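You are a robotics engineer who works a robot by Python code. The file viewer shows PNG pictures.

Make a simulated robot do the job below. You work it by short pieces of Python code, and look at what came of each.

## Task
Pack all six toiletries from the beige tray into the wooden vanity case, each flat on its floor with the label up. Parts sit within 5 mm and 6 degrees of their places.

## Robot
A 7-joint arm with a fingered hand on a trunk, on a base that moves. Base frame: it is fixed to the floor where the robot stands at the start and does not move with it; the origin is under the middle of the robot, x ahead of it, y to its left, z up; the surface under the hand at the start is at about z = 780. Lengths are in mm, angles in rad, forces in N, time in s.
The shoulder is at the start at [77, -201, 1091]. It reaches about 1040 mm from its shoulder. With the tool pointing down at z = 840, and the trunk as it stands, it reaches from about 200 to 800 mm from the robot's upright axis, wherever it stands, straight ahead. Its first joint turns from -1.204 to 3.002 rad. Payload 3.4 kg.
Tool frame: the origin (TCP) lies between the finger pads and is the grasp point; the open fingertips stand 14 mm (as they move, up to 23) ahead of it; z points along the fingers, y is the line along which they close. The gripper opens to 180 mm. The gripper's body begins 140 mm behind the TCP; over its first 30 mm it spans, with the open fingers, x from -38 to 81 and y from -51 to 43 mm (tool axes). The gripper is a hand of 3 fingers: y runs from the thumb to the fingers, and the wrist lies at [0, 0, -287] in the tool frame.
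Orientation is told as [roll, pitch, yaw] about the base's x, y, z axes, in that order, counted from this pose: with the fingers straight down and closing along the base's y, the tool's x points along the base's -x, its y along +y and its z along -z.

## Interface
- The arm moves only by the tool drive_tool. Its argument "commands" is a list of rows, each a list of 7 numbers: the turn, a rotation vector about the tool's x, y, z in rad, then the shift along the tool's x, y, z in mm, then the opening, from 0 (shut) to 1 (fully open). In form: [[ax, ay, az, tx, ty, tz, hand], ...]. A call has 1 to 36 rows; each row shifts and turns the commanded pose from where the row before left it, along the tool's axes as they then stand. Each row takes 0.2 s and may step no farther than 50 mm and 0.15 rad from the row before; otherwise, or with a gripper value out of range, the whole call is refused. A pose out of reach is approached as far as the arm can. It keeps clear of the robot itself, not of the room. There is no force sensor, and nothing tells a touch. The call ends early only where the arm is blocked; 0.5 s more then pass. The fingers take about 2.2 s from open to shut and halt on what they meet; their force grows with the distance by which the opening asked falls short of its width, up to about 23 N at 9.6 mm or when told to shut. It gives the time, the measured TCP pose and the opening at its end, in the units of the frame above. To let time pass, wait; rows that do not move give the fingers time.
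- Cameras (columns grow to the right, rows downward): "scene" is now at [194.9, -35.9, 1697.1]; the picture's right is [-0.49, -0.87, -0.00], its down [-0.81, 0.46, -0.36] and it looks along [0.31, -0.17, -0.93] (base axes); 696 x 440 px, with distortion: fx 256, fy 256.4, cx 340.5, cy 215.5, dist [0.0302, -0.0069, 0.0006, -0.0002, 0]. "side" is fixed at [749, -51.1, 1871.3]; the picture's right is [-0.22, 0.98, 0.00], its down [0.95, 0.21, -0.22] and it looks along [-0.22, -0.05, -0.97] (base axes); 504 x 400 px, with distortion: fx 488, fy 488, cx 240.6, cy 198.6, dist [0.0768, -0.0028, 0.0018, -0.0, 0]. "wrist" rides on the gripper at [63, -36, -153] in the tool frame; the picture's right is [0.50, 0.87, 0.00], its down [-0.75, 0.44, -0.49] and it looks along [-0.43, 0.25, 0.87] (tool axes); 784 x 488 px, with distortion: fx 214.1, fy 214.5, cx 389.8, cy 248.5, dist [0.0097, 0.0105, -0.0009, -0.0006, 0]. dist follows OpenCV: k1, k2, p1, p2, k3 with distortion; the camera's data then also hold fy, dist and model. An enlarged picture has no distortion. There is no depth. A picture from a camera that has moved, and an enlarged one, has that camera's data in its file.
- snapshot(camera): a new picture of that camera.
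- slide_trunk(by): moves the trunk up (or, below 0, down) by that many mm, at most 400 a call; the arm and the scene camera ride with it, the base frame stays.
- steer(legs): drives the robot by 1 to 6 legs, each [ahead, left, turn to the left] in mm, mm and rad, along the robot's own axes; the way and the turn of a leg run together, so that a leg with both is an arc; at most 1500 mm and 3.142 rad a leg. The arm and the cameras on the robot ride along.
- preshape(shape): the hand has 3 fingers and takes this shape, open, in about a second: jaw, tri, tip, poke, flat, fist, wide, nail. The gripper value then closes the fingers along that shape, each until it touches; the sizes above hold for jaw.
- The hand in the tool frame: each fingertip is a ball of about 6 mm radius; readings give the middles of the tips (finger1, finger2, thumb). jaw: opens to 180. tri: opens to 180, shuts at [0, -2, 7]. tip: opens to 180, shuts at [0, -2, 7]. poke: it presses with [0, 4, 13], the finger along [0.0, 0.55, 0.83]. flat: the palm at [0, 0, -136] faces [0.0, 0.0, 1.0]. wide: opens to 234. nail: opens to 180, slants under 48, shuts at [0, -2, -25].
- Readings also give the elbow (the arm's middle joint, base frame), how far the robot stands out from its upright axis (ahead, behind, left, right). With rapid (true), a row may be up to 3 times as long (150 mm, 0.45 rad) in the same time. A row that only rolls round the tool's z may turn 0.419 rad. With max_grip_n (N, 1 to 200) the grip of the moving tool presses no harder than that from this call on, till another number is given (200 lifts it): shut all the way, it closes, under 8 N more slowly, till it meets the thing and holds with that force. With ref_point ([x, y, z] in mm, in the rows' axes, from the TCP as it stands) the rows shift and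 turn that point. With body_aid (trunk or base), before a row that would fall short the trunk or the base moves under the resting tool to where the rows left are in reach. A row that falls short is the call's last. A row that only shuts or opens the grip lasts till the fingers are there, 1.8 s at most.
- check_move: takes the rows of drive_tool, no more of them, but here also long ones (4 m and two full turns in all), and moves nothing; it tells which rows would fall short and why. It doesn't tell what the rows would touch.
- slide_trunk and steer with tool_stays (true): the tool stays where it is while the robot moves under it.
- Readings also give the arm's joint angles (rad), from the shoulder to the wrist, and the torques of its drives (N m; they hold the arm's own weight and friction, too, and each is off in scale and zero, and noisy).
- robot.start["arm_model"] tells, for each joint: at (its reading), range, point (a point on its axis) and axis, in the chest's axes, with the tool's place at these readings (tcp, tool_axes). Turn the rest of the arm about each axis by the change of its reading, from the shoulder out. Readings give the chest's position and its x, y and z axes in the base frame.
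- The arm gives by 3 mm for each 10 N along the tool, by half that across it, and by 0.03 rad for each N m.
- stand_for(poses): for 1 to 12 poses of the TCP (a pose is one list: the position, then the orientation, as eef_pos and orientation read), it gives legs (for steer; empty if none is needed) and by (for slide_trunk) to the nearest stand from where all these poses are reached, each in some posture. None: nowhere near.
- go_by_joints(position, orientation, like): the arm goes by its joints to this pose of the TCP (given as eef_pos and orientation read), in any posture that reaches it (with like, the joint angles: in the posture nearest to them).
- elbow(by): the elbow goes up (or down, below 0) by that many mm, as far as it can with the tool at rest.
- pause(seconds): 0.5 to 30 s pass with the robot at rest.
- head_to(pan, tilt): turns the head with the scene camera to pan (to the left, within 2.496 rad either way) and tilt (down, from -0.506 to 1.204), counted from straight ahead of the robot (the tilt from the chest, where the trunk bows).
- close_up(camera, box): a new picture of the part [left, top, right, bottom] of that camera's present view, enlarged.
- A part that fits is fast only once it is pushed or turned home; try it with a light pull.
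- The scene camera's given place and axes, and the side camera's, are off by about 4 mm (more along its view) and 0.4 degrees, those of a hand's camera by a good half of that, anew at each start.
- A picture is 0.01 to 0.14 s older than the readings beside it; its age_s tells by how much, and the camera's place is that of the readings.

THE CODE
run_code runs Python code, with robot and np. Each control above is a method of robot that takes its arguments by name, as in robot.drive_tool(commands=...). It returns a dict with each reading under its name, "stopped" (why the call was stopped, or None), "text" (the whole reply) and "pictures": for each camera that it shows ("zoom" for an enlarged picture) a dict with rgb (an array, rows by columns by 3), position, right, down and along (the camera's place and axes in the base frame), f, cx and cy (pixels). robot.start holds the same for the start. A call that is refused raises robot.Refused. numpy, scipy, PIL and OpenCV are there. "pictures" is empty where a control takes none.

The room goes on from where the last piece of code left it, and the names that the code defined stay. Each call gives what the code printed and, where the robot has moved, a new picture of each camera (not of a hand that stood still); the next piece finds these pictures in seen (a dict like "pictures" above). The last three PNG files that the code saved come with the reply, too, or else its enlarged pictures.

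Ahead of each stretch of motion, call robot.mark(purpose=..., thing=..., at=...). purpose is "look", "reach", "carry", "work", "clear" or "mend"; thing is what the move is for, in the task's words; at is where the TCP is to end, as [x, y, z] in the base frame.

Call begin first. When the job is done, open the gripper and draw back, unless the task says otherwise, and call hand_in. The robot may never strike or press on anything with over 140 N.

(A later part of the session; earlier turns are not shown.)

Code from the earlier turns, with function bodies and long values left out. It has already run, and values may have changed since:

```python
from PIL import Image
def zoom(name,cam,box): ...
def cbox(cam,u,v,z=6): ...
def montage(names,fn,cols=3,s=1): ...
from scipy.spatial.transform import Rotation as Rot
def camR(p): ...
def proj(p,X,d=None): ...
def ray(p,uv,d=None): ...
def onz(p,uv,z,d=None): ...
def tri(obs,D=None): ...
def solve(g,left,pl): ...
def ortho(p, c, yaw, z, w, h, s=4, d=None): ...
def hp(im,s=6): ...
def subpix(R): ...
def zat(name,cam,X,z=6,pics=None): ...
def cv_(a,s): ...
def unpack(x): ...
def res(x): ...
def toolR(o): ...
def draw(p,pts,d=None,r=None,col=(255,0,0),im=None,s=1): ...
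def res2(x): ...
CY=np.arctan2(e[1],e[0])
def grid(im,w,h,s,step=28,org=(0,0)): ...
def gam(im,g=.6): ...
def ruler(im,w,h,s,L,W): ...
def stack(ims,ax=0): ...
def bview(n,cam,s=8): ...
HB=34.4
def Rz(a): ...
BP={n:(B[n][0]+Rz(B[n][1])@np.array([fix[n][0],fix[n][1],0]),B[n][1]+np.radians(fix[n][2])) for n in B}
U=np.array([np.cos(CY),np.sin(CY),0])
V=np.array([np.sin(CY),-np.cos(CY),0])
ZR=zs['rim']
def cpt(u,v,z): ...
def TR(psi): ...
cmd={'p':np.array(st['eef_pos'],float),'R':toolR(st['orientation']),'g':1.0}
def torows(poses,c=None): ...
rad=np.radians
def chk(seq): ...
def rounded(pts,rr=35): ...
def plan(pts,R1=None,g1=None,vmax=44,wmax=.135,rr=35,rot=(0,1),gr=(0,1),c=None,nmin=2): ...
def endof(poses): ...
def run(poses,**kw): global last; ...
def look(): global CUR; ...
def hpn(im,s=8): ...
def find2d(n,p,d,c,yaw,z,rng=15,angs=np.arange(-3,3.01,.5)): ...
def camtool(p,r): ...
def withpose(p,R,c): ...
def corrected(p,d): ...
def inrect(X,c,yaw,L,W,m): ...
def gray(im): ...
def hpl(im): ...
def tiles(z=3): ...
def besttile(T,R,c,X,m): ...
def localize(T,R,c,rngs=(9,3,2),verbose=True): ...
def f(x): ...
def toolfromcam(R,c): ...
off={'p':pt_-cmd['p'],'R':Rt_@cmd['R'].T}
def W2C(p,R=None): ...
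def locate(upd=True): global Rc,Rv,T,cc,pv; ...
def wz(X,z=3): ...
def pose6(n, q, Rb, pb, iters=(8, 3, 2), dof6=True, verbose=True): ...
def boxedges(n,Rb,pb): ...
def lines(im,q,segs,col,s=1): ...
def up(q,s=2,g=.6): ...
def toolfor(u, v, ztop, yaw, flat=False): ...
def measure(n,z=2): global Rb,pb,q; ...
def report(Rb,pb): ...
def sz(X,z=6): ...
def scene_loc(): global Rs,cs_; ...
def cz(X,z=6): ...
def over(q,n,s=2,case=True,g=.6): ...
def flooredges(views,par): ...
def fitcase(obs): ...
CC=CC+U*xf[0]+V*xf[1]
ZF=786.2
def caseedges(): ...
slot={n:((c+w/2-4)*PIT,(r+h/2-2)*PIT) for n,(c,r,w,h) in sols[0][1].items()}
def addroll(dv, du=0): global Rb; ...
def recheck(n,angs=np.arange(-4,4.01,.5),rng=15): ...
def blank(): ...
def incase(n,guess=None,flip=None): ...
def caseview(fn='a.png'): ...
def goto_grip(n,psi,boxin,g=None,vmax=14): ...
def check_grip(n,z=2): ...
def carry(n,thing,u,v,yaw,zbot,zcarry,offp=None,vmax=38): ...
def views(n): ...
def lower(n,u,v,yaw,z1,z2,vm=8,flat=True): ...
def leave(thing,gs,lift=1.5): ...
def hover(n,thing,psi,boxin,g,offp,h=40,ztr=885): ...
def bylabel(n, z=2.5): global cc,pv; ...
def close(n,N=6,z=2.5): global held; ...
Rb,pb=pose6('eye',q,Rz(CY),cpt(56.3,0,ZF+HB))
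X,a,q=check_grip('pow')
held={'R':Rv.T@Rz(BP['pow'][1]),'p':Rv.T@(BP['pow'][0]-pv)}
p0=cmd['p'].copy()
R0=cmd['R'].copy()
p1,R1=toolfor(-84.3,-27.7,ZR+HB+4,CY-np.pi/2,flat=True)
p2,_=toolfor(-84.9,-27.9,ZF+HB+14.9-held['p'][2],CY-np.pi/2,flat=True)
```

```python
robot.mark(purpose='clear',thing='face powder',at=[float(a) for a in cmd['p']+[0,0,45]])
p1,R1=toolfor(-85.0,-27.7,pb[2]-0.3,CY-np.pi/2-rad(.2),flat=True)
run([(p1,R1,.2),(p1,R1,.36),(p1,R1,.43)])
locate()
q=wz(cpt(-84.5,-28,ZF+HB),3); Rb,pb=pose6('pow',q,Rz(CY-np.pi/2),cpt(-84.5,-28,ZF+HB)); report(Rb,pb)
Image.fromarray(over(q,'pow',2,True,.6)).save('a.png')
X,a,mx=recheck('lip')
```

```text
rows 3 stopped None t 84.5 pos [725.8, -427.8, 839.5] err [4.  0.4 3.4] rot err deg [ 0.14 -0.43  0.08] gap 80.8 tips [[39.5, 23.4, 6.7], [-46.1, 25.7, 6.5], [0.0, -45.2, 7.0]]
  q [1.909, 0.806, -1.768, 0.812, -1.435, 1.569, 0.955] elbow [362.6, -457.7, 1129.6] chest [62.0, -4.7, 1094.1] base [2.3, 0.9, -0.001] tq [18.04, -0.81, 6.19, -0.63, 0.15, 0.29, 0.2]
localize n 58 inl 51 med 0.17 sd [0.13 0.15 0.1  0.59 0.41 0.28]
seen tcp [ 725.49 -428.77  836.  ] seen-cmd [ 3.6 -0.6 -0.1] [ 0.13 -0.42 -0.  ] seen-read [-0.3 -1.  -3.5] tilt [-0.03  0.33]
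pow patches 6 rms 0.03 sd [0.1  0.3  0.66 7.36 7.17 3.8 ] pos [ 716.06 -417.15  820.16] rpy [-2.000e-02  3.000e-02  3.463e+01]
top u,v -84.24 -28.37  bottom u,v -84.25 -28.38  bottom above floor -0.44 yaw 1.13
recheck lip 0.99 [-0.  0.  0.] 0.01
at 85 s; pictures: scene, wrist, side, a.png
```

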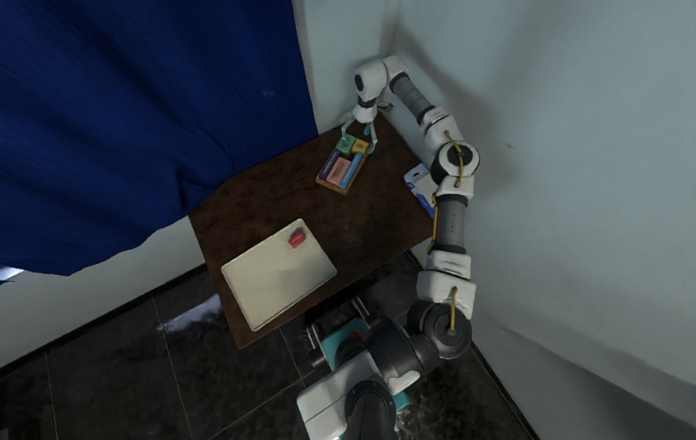

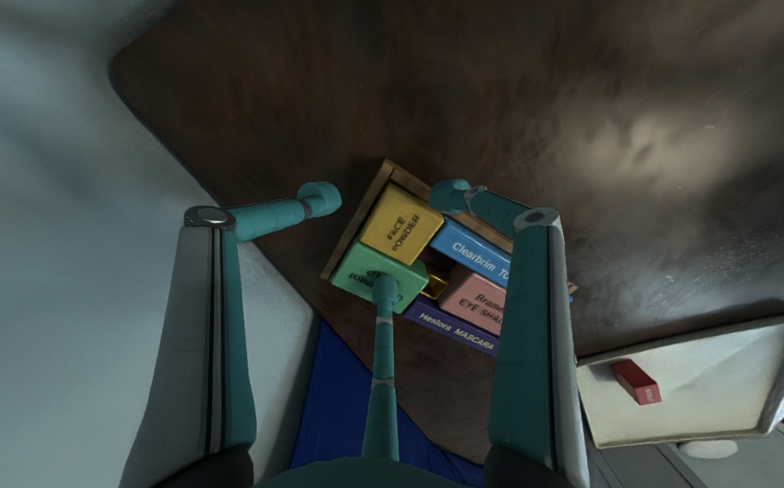

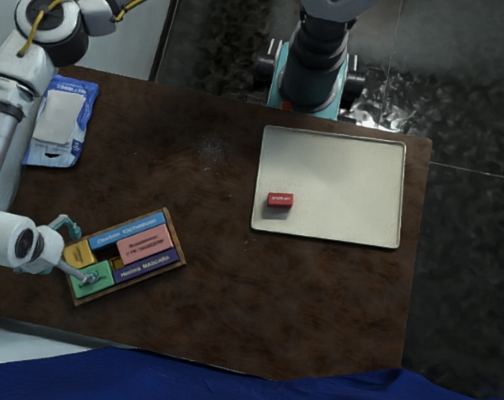

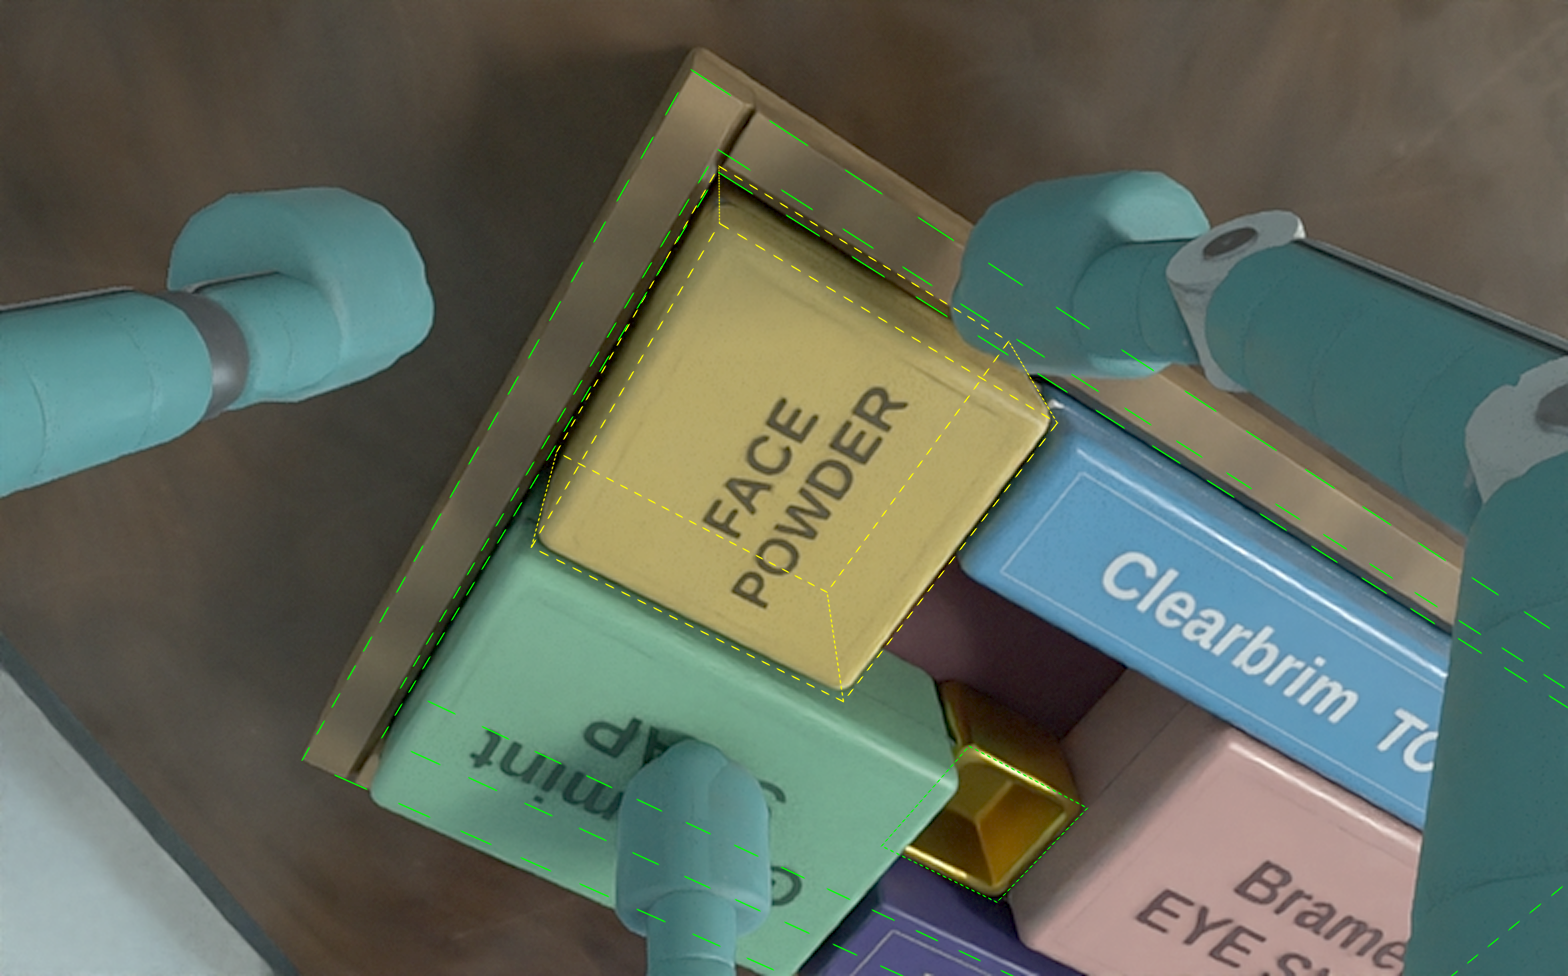

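```python
p0=cmd['p'].copy(); R0=cmd['R'].copy()
pre=[(p0+[0,0,4],R0,.51),(p0+[0,0,14],R0,.51)]
psi=BP['lip'][1]+np.pi; R1=TR(psi); off['p']=np.array([1.2,2.4,-2.8]); off['R']=Rot.from_rotvec(rad([-.2,-.1,0])).as_matrix()
pC,RC=W2C(BP['lip'][0]-R1@np.array([0,-6,2.])+[0,0,40],R1)
robot.mark(purpose='reach',thing='lip balm',at=[float(a) for a in pC-[0,0,40]])
run(pre+plan([np.r_[p0[:2],885],np.r_[pC[:2],885],pC],RC,.40,vmax=44,rr=35,rot=(.08,.9),gr=(.15,.7),c=endof(pre)))
X,a,q=check_grip('lip'); bylabel('lip',3)
for n in ['tooth','masc','eye','soap','pow']: incase(n)
caseview()
```

```text
rows 17 stopped None t 88.5 pos [488.7, -21.7, 858.4] err [-0.   0.4  1.4] rot err deg [-0.39 -0.02 -0.  ] gap 72.3 tips [[36.7, 21.3, 6.7], [-37.0, 20.9, 6.8], [0.0, -43.7, 7.0]]
  q [2.011, 0.529, -1.712, 1.836, -1.379, 1.506, 1.114] elbow [417.3, -369.2, 1166.0] chest [63.6, -4.0, 1091.8] base [2.3, 0.8, -0.001] tq [17.32, 0.31, 9.98, -1.07, 0.8, -0.09, 0.27]
localize n 43 inl 40 med 0.18 sd [0.24 0.2  0.07 1.05 0.38 0.26]
seen tcp [489.25 -20.24 854.17] seen-cmd [ 0.5  1.9 -2.8] [-0.43 -0.02  0.01] seen-read [ 0.5  1.5 -4.2] tilt [-0.08 -0.23]
moved [ 0.1  -0.01  0.  ] match 0.97 in tool [-0.5  -6.93 41.96] yaw in tool 0.01
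lip patches 3 rms 0.0 sd [0.2  0.31 1.02 8.   7.87 4.84] pos [495.88 -18.78 812.29] rpy [  0.     0.   -80.21]
label anchor [-0.05  0.05 -0.09] box in tool [-0.47 -6.87 41.86] yaw in tool -0.03
in case tooth match 0.96 u,v 29.19 -43.08  off nominal 1.04 -0.85 yaw 0.26
in case masc match 0.98 u,v 43.47 42.95  off nominal 1.24 0.73 yaw 0.31
in case eye match 0.96 u,v 55.39 -1.90  off nominal -0.91 -1.90 yaw 0.35
in case soap match 0.97 u,v -70.83 29.33  off nominal -0.46 1.18 yaw 0.08
in case pow match 0.96 u,v -84.15 -28.60  off nominal 0.30 -0.45 yaw 1.03
at 88 s; pictures: scene, wrist, side, a.png
```

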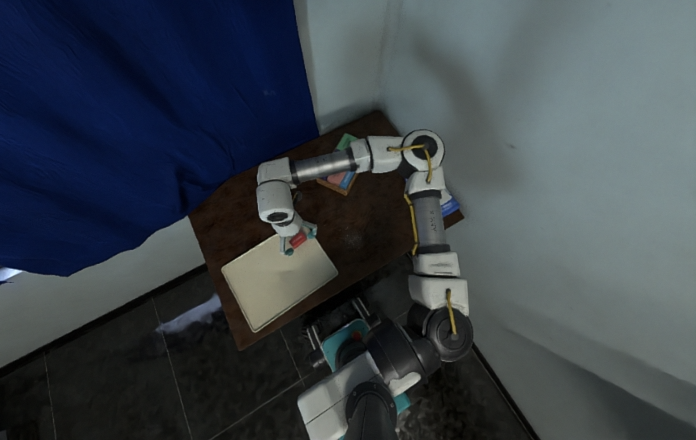

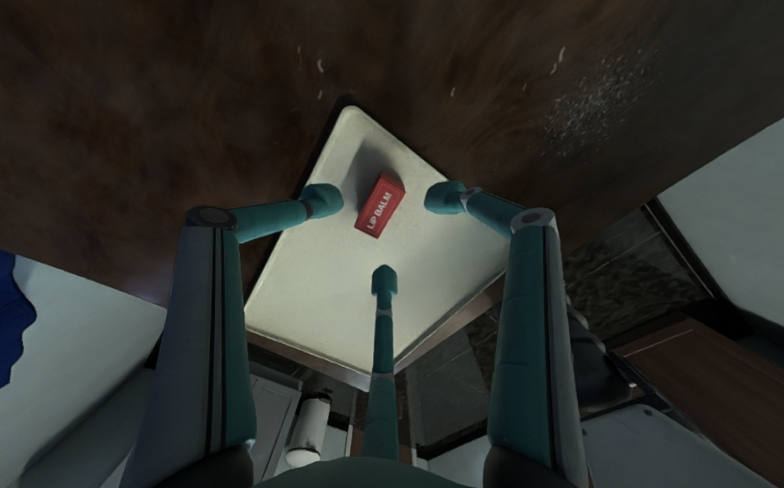

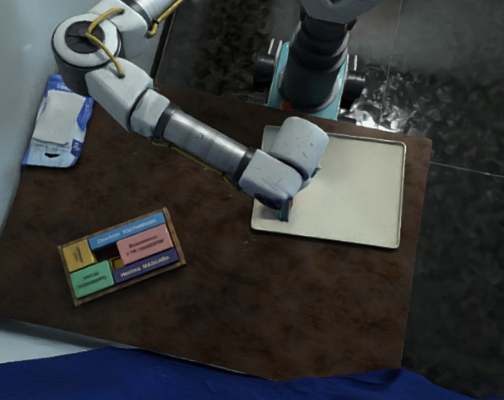

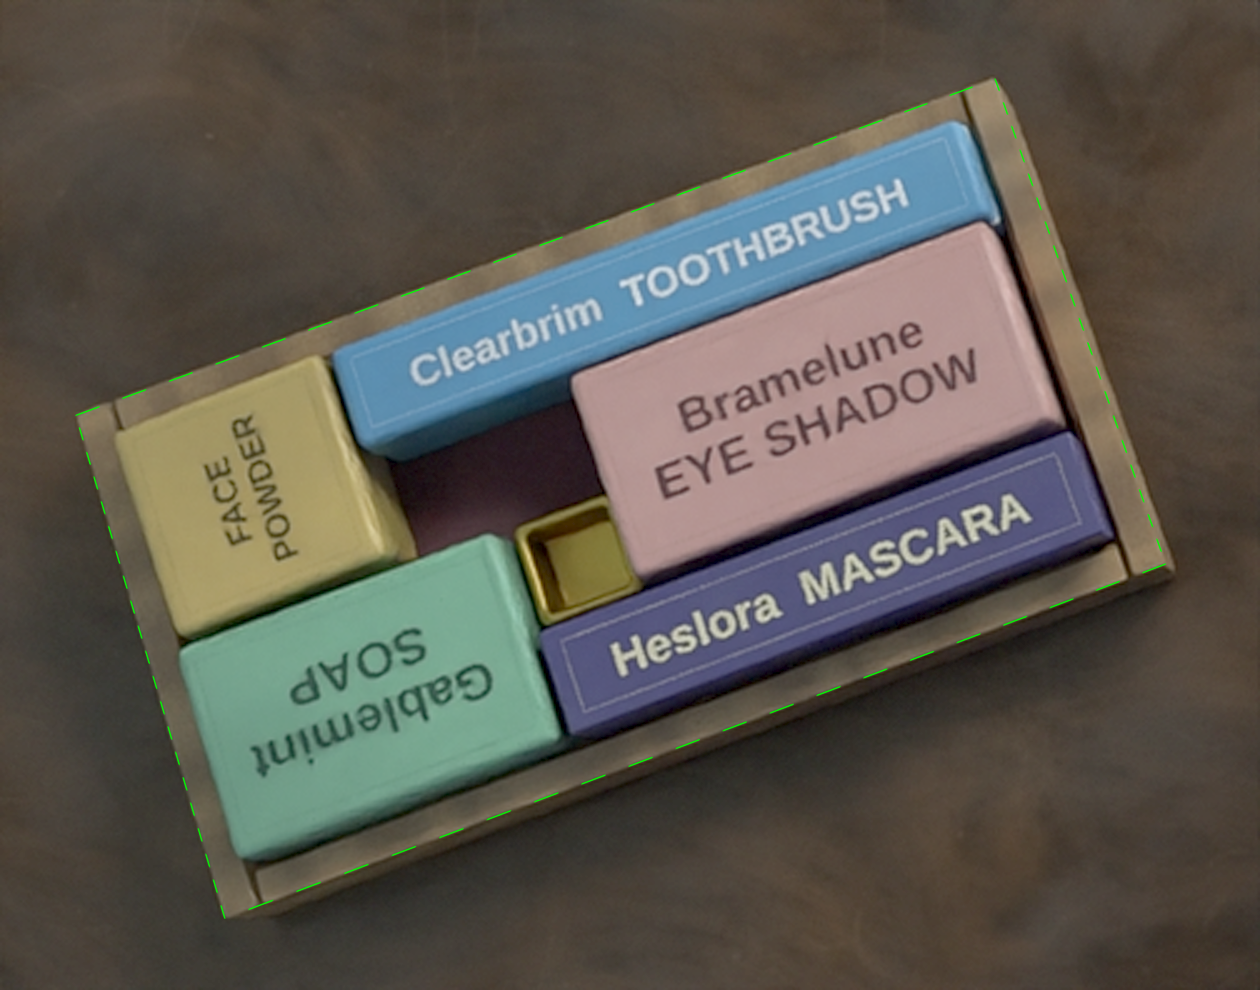

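```python
goto_grip('lip',BP['lip'][1]+np.pi,(0,-6.2,1.8))
X,a,q=check_grip('lip'); bylabel('lip',3); blank()
```

```text
rows 6 stopped None t 90.1 pos [489.8, -22.4, 818.9] err [ 0.6 -0.7  2. ] rot err deg [-0.11 -0.19  0.  ] gap 72.3 tips [[36.7, 21.3, 6.7], [-37.0, 20.9, 6.8], [0.0, -43.7, 7.0]]
  q [1.951, 0.534, -1.74, 1.85, -1.445, 1.452, 1.124] elbow [420.2, -368.9, 1144.7] chest [63.6, -4.2, 1091.8] base [2.3, 0.9, -0.001] tq [17.14, -0.18, 9.38, -0.43, 0.8, -0.05, 0.2]
localize n 28 inl 27 med 0.13 sd [0.26 0.38 0.13 1.88 0.78 0.51]
seen tcp [490.01 -20.63 814.55] seen-cmd [ 0.8  1.1 -2.4] [-0.19 -0.12 -0.02] seen-read [ 0.2  1.8 -4.4] tilt [0.1  0.24]
moved [ 0.17 -0.05  0.  ] match 0.97 in tool [-0.8  -6.21  2.36] yaw in tool 0.1
lip patches 3 rms 0.0 sd [0.22 0.35 0.91 8.   7.86 4.99] pos [495.91 -18.76 812.19] rpy [  0.    -0.   -80.22]
label anchor [-0.08  0.03  0.01] box in tool [-0.83 -6.12  2.37] yaw in tool -0.0
at 90 s; pictures: scene, wrist, side
```

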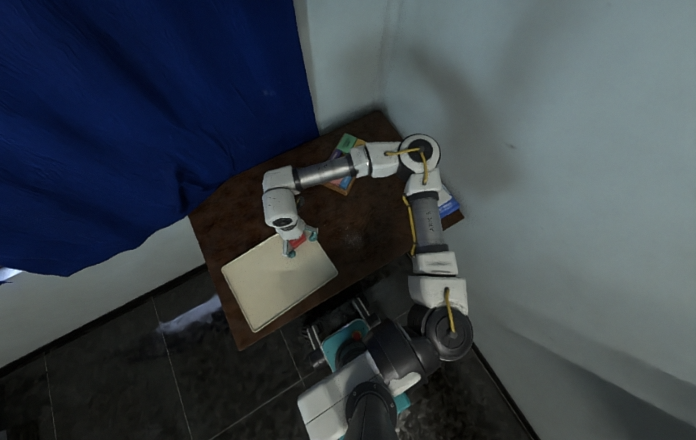

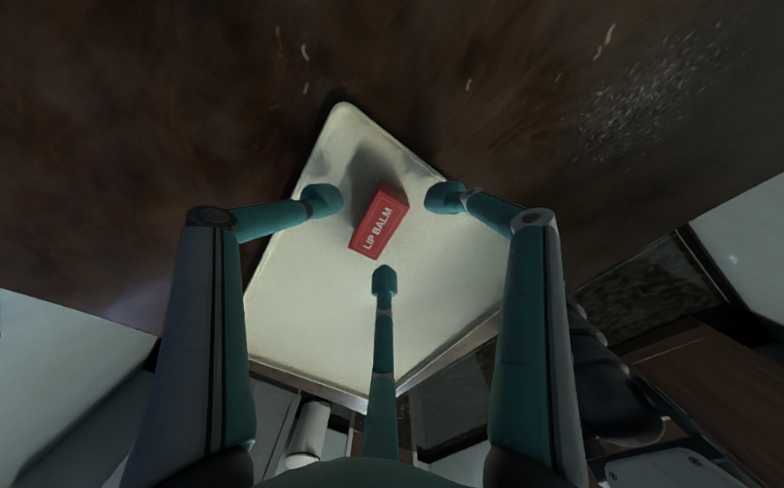

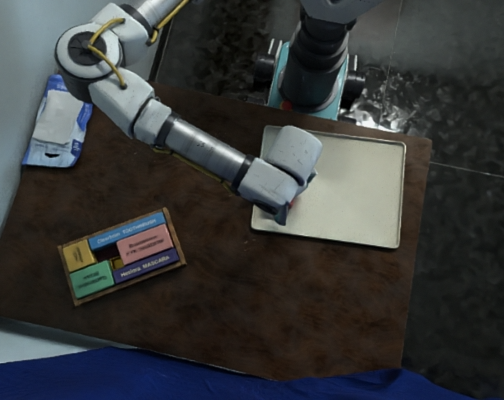

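```python
close('lip',5,4)
Image.fromarray(over(q,'lip',2,False,.7)).save('a.png')
```

```text
rows 2 stopped None t 92.4 pos [489.7, -22.4, 818.7] err [ 0.5 -0.7  1.8] rot err deg [-0.11 -0.19  0.  ] gap 35.5 tips [[16.9, 11.9, 5.6], [-17.8, 12.1, 6.5], [0.2, -24.8, 6.9]]
  q [1.951, 0.534, -1.74, 1.85, -1.445, 1.452, 1.124] elbow [420.2, -368.9, 1144.7] chest [63.5, -4.2, 1091.7] base [2.3, 0.9, -0.001] tq [17.18, -0.08, 10.4, -0.81, 0.9, 0.04, 0.2]
lip patches 3 rms 0.01 sd [0.23 0.35 0.92 8.   7.92 5.  ] pos [496.08 -19.44 813.61] rpy [-0.000e+00  3.000e-02 -8.023e+01]
in tool [-0.1  -6.26  0.96] change [ 0.74 -0.13 -1.41] [-0.   -0.03  0.04]
top u,v 368.82 7.69  bottom u,v 368.84 7.70  bottom above floor -6.99 yaw -23.73
at 92 s; pictures: scene, wrist, side, a.png
```

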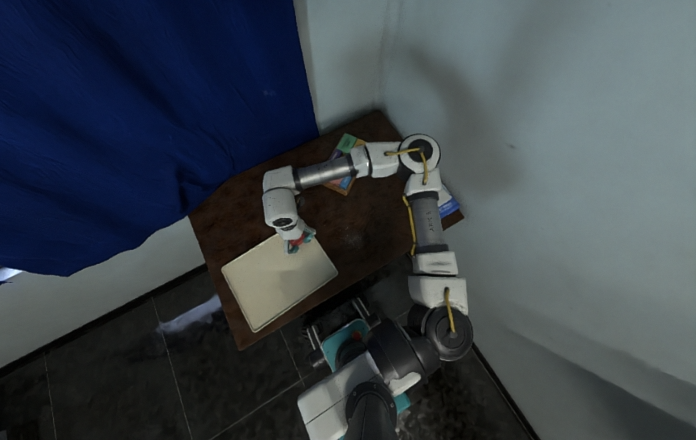

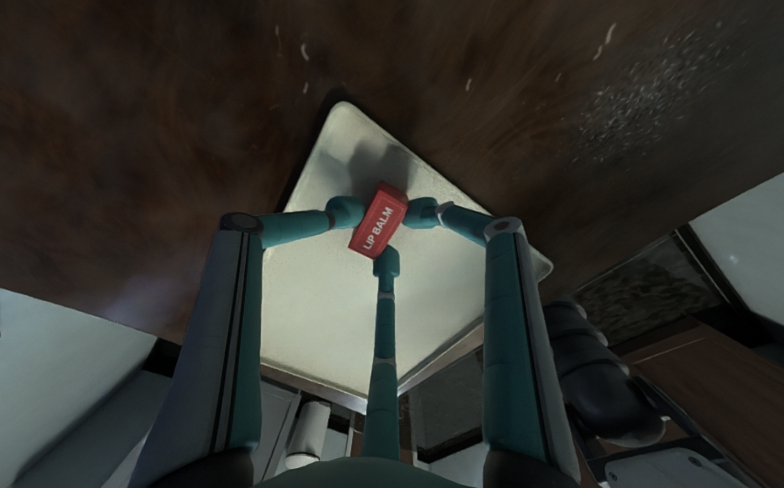

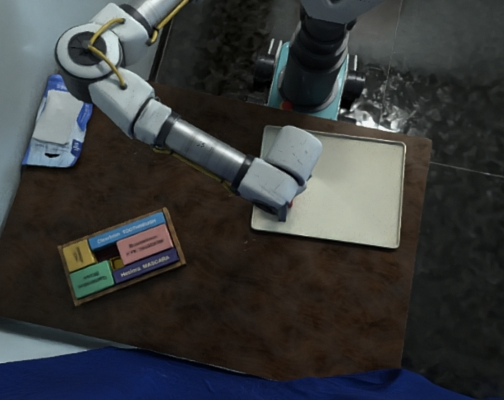

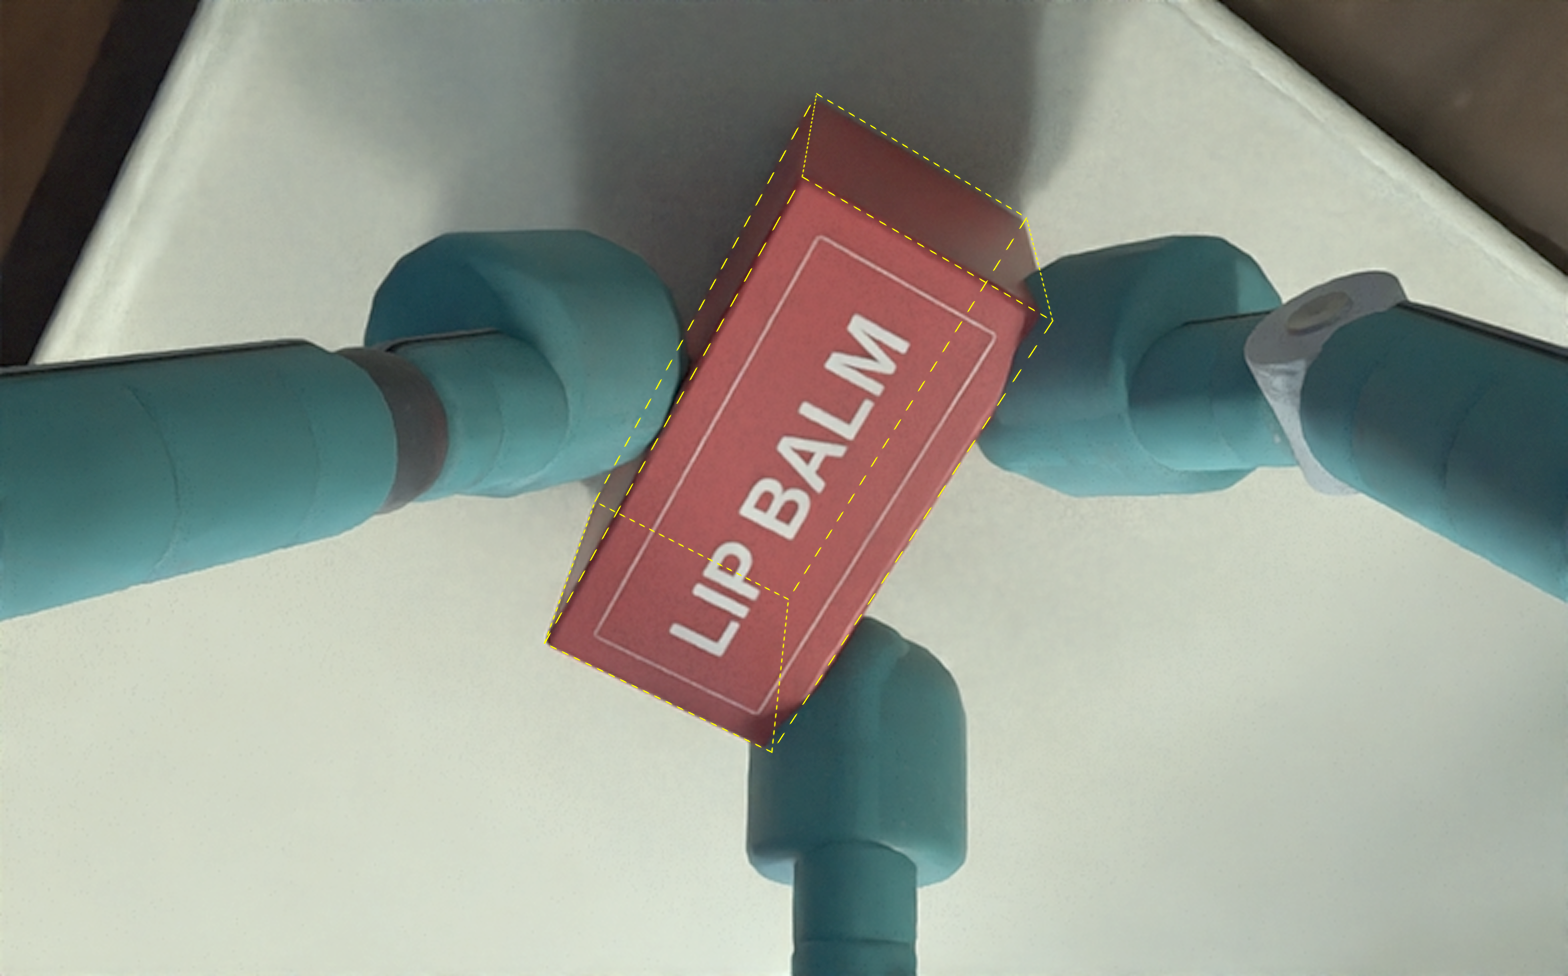

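```python
carry('lip','lip balm',-28.3,-15.3,CY-np.pi,ZF+HB+5,844,offp=[2.8,-.9,-1.5],vmax=34)
measure('lip',4)
def views2(n):
    scene_loc(); qs=sz(pb); qc=cz(pb)
    Image.fromarray(over(qs,n,3,False)[200:1000,300:1300]).save('a.png'); Image.fromarray(over(qc,n,4,False)[500:1300,900:1900]).save('b.png')
    qw=wz(pb,4); Image.fromarray(over(qw,n,2,False,.55)).save('c.png')
    for nm,qq in [('side',qs),('scene',qc)]:
        X,a,mx=find2d(n,qq,None,pb,np.arctan2(Rb[1,0],Rb[0,0]),pb[2],rng=5); print(nm,round(mx,2),'u,v %.2f %.2f'%((X-CC)@U,(X-CC)@V))
views2('lip')
```

```text
rows 17 stopped None t 96.3 pos [688.8, -367.8, 864.0] err [ 0.7 -1.9  1.5] rot err deg [-0.57 -0.07  0.14] gap 33.1 tips [[15.2, 11.3, 5.3], [-16.8, 9.6, 5.5], [0.2, -24.8, 6.9]]
  q [1.969, 0.871, -1.738, 1.112, -1.463, 1.613, -0.354] elbow [349.0, -473.3, 1135.4] chest [63.1, -5.4, 1092.3] base [2.3, 0.9, -0.001] tq [18.73, -1.74, 9.05, -0.2, 0.8, -0.13, 0.25]
localize n 76 inl 75 med 0.15 sd [0.11 0.14 0.07 0.42 0.35 0.2 ]
seen tcp [ 691.04 -367.86  860.3 ] seen-cmd [ 2.9 -1.9 -2.2] [-0.66 -0.09  0.04] seen-read [ 2.2 -0.1 -3.7] tilt [ 0.19 -0.46]
lip patches 3 rms 0.01 sd [0.33 0.23 0.91 8.   7.88 4.99] pos [ 697.03 -363.02  858.64] rpy [ -0.23  -0.71 -57.57]
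in tool [-0.74 -7.67  1.64] change [-0.64 -1.42  0.68] [0.   0.03 1.11]
top u,v -28.60 -14.36  bottom u,v -29.02 -14.50  bottom above floor 38.04 yaw -1.07
lip patches 3 rms 0.0 sd [0.33 0.23 0.91 8.   7.86 4.98] pos [ 696.91 -363.04  858.66] rpy [ -0.23  -0.71 -57.65]
in tool [-0.79 -7.56  1.62] change [-0.05  0.11 -0.02] [ 0.   -0.    0.08]
top u,v -28.55 -14.47  bottom u,v -28.97 -14.61  bottom above floor 38.06 yaw -1.15
localize n 252 inl 245 med 0.15 sd [0.33 0.24 0.21 0.32 0.28 0.07]
side 0.93 u,v -28.42 -14.86
scene 0.8 u,v -28.12 -14.55
at 96 s; pictures: scene, wrist, side, a.png, b.png, c.png
```

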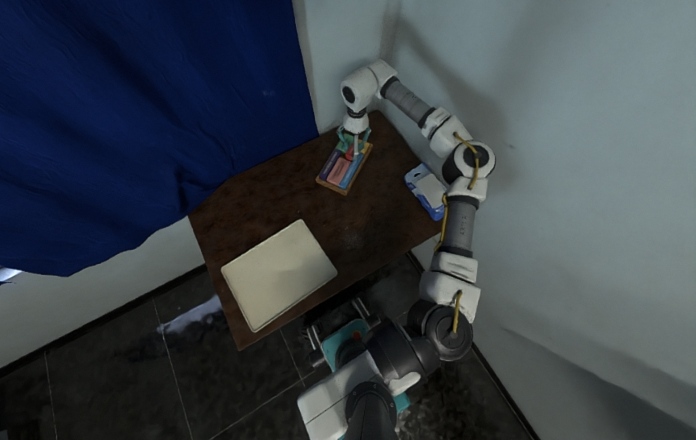

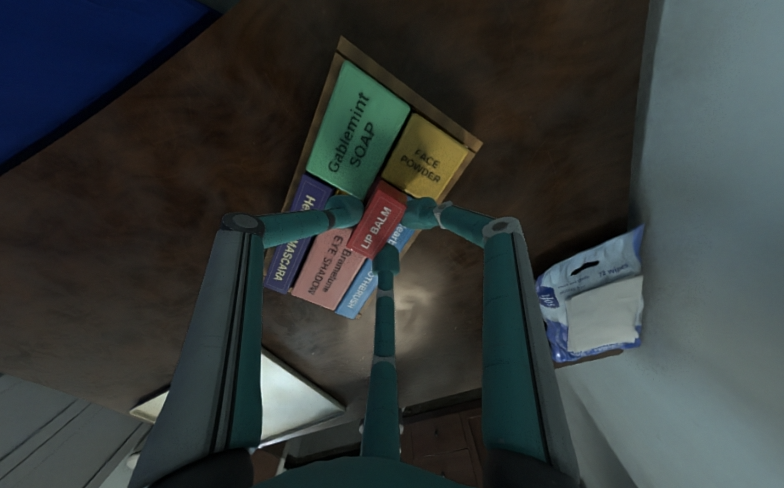

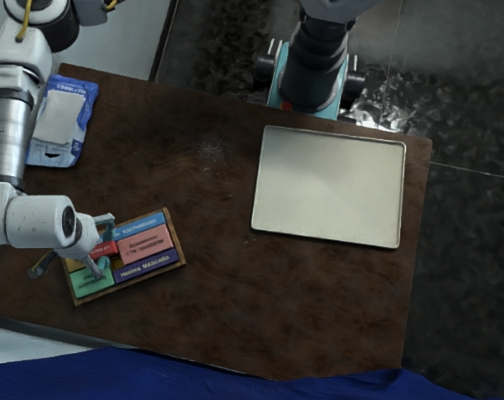

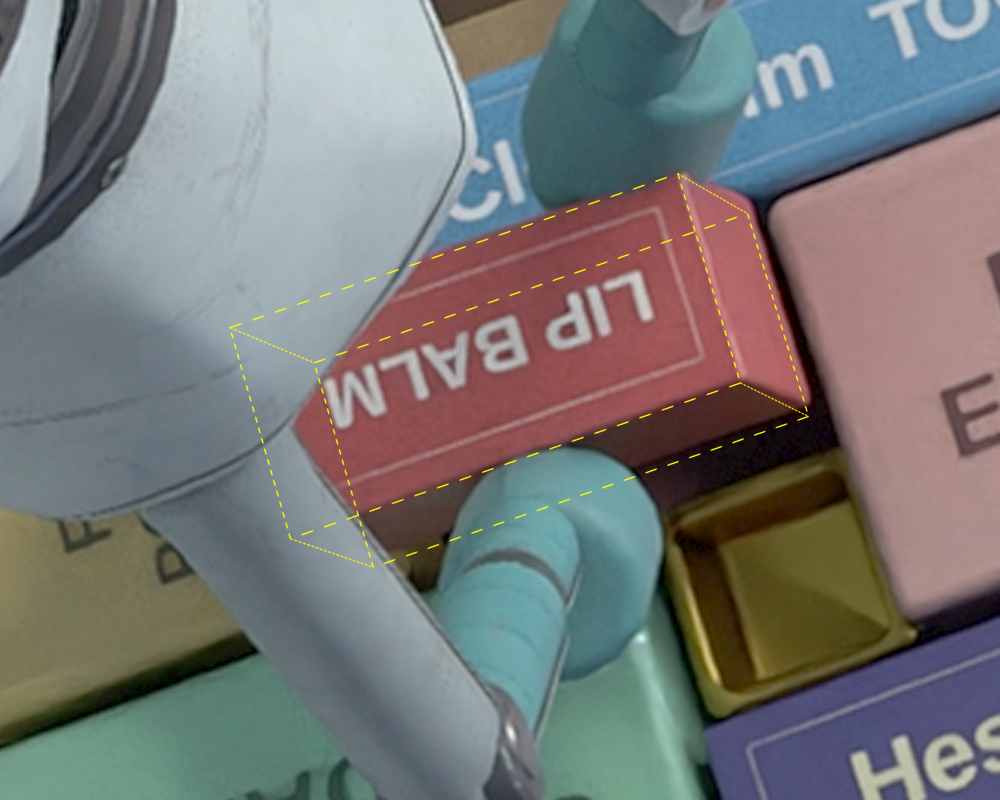

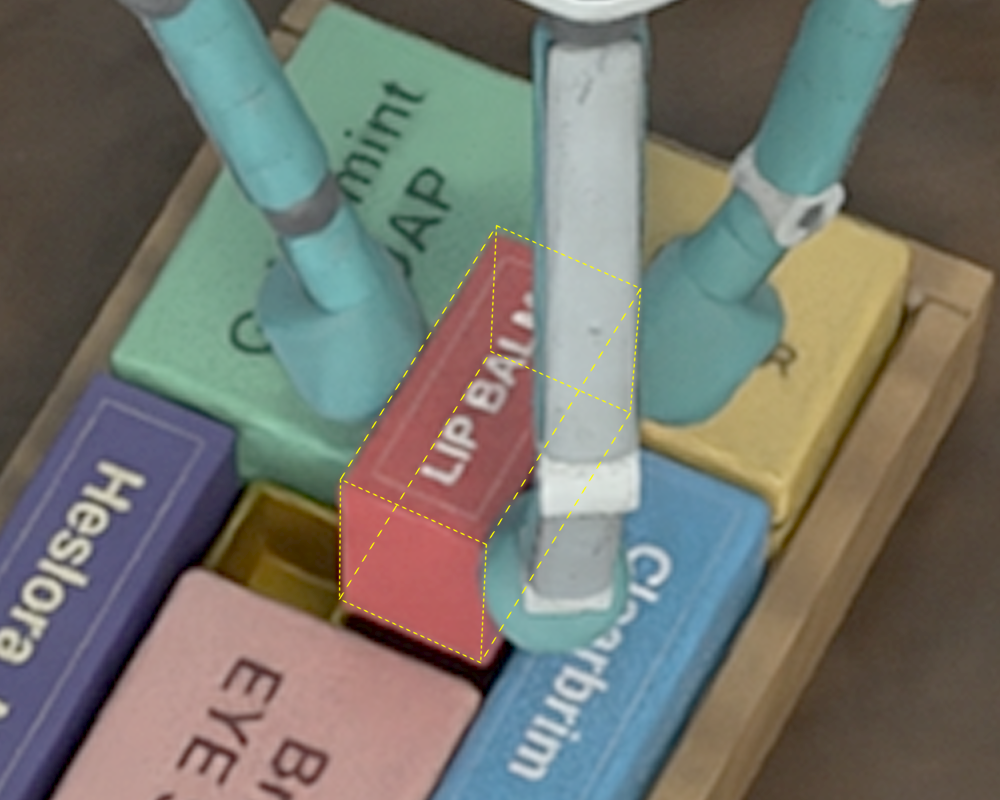

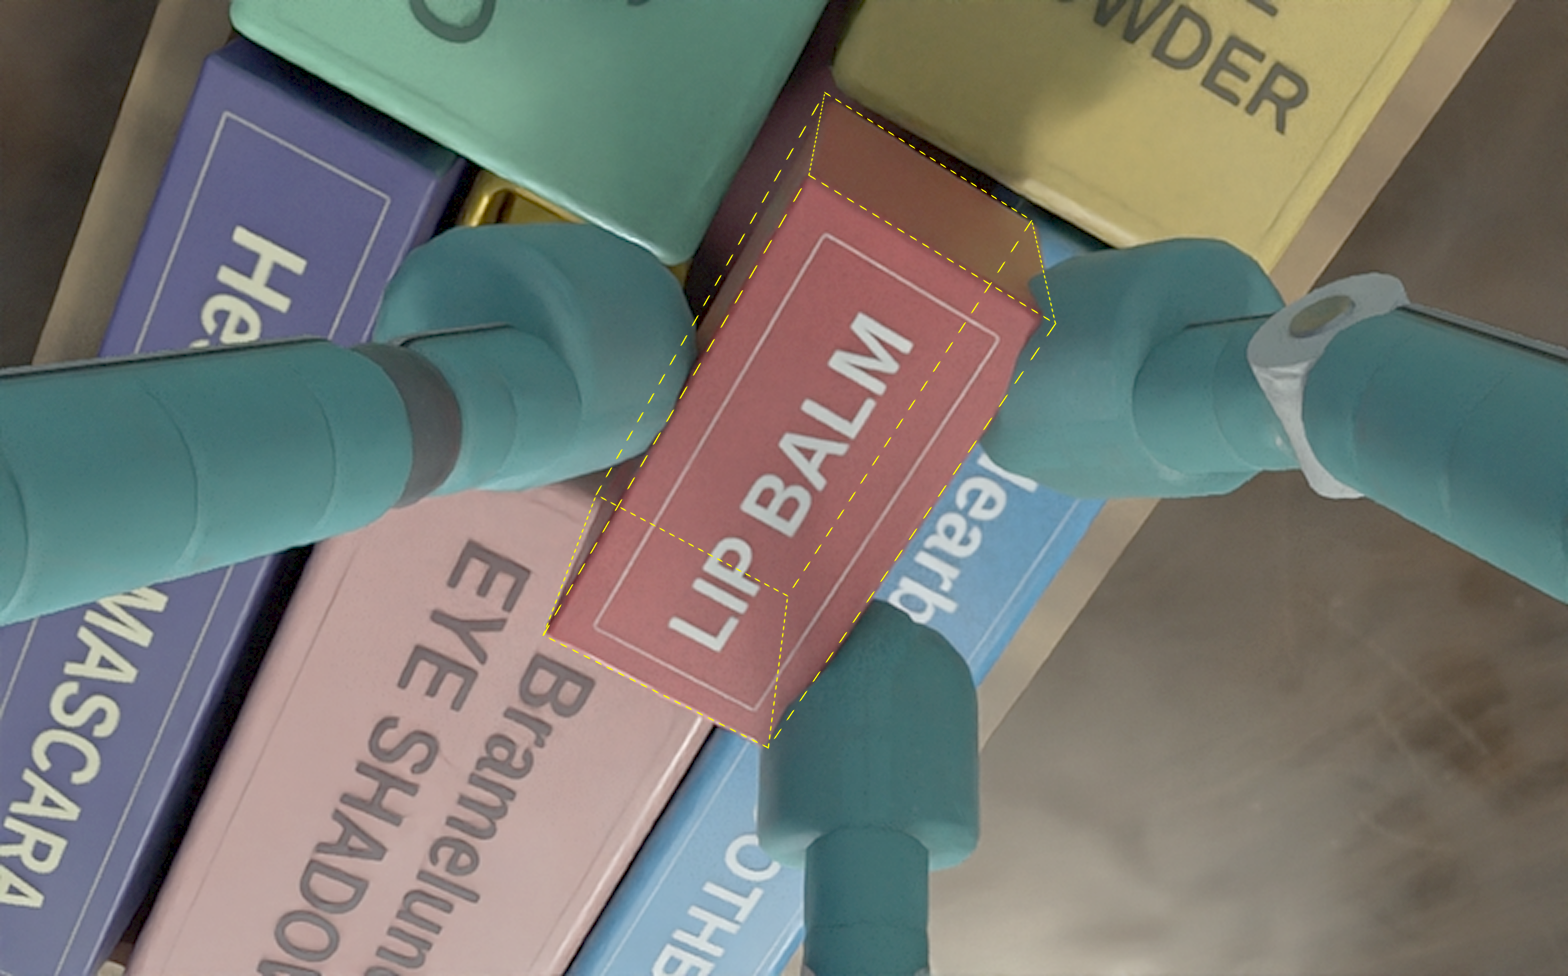

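```python
addroll(-.8)
p1,R1=toolfor(-28.3,-14.1,ZF+2*HB+2.5,CY-np.pi,flat=True); p2,_=toolfor(-28.3,-14.1,ZF+2*HB-1.5,CY-np.pi,flat=True)
a=plan([p1],R1,None,vmax=5,wmax=.02); run(a+plan([p2],R1,None,vmax=3,c=endof(a)))
locate(); measure('lip',4); views2('lip')
```

```text
top u,v -28.55 -14.47  bottom u,v -28.97 -15.41  bottom above floor 38.08 yaw -1.13
rows 4 stopped None t 97.6 pos [687.8, -367.2, 859.6] err [-0.6 -1.5  2.5] rot err deg [-0.26 -0.03  0.08] gap 33.1 tips [[15.2, 11.3, 5.3], [-16.8, 9.6, 5.5], [0.2, -24.8, 6.9]]
  q [1.955, 0.89, -1.726, 1.124, -1.447, 1.587, -0.379] elbow [341.5, -477.8, 1134.4] chest [63.1, -5.5, 1092.3] base [2.3, 0.9, -0.001] tq [17.76, -1.59, 9.27, -0.16, 0.89, -0.13, 0.3]
localize n 75 inl 73 med 0.14 sd [0.11 0.15 0.06 0.39 0.39 0.21]
seen tcp [ 691.36 -366.81  856.09] seen-cmd [ 3.  -1.1 -1. ] [-0.38 -0.08  0.01] seen-read [ 3.6  0.4 -3.5] tilt [1.09 1.29]
lip patches 3 rms 0.0 sd [0.32 0.25 0.91 8.   7.86 4.92] pos [ 697.19 -361.84  854.75] rpy [  0.15   0.24 -56.54]
in tool [-0.77 -7.58  1.56] change [ 0.02 -0.01 -0.06] [ 0.   -0.    0.01]
top u,v -27.70 -13.57  bottom u,v -27.56 -13.48  bottom above floor 34.15 yaw -0.04
localize n 250 inl 242 med 0.15 sd [0.33 0.25 0.21 0.33 0.28 0.07]
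side 0.95 u,v -27.63 -13.69
scene 0.88 u,v -27.31 -13.62
at 98 s; pictures: scene, wrist, side, a.png, b.png, c.png
```

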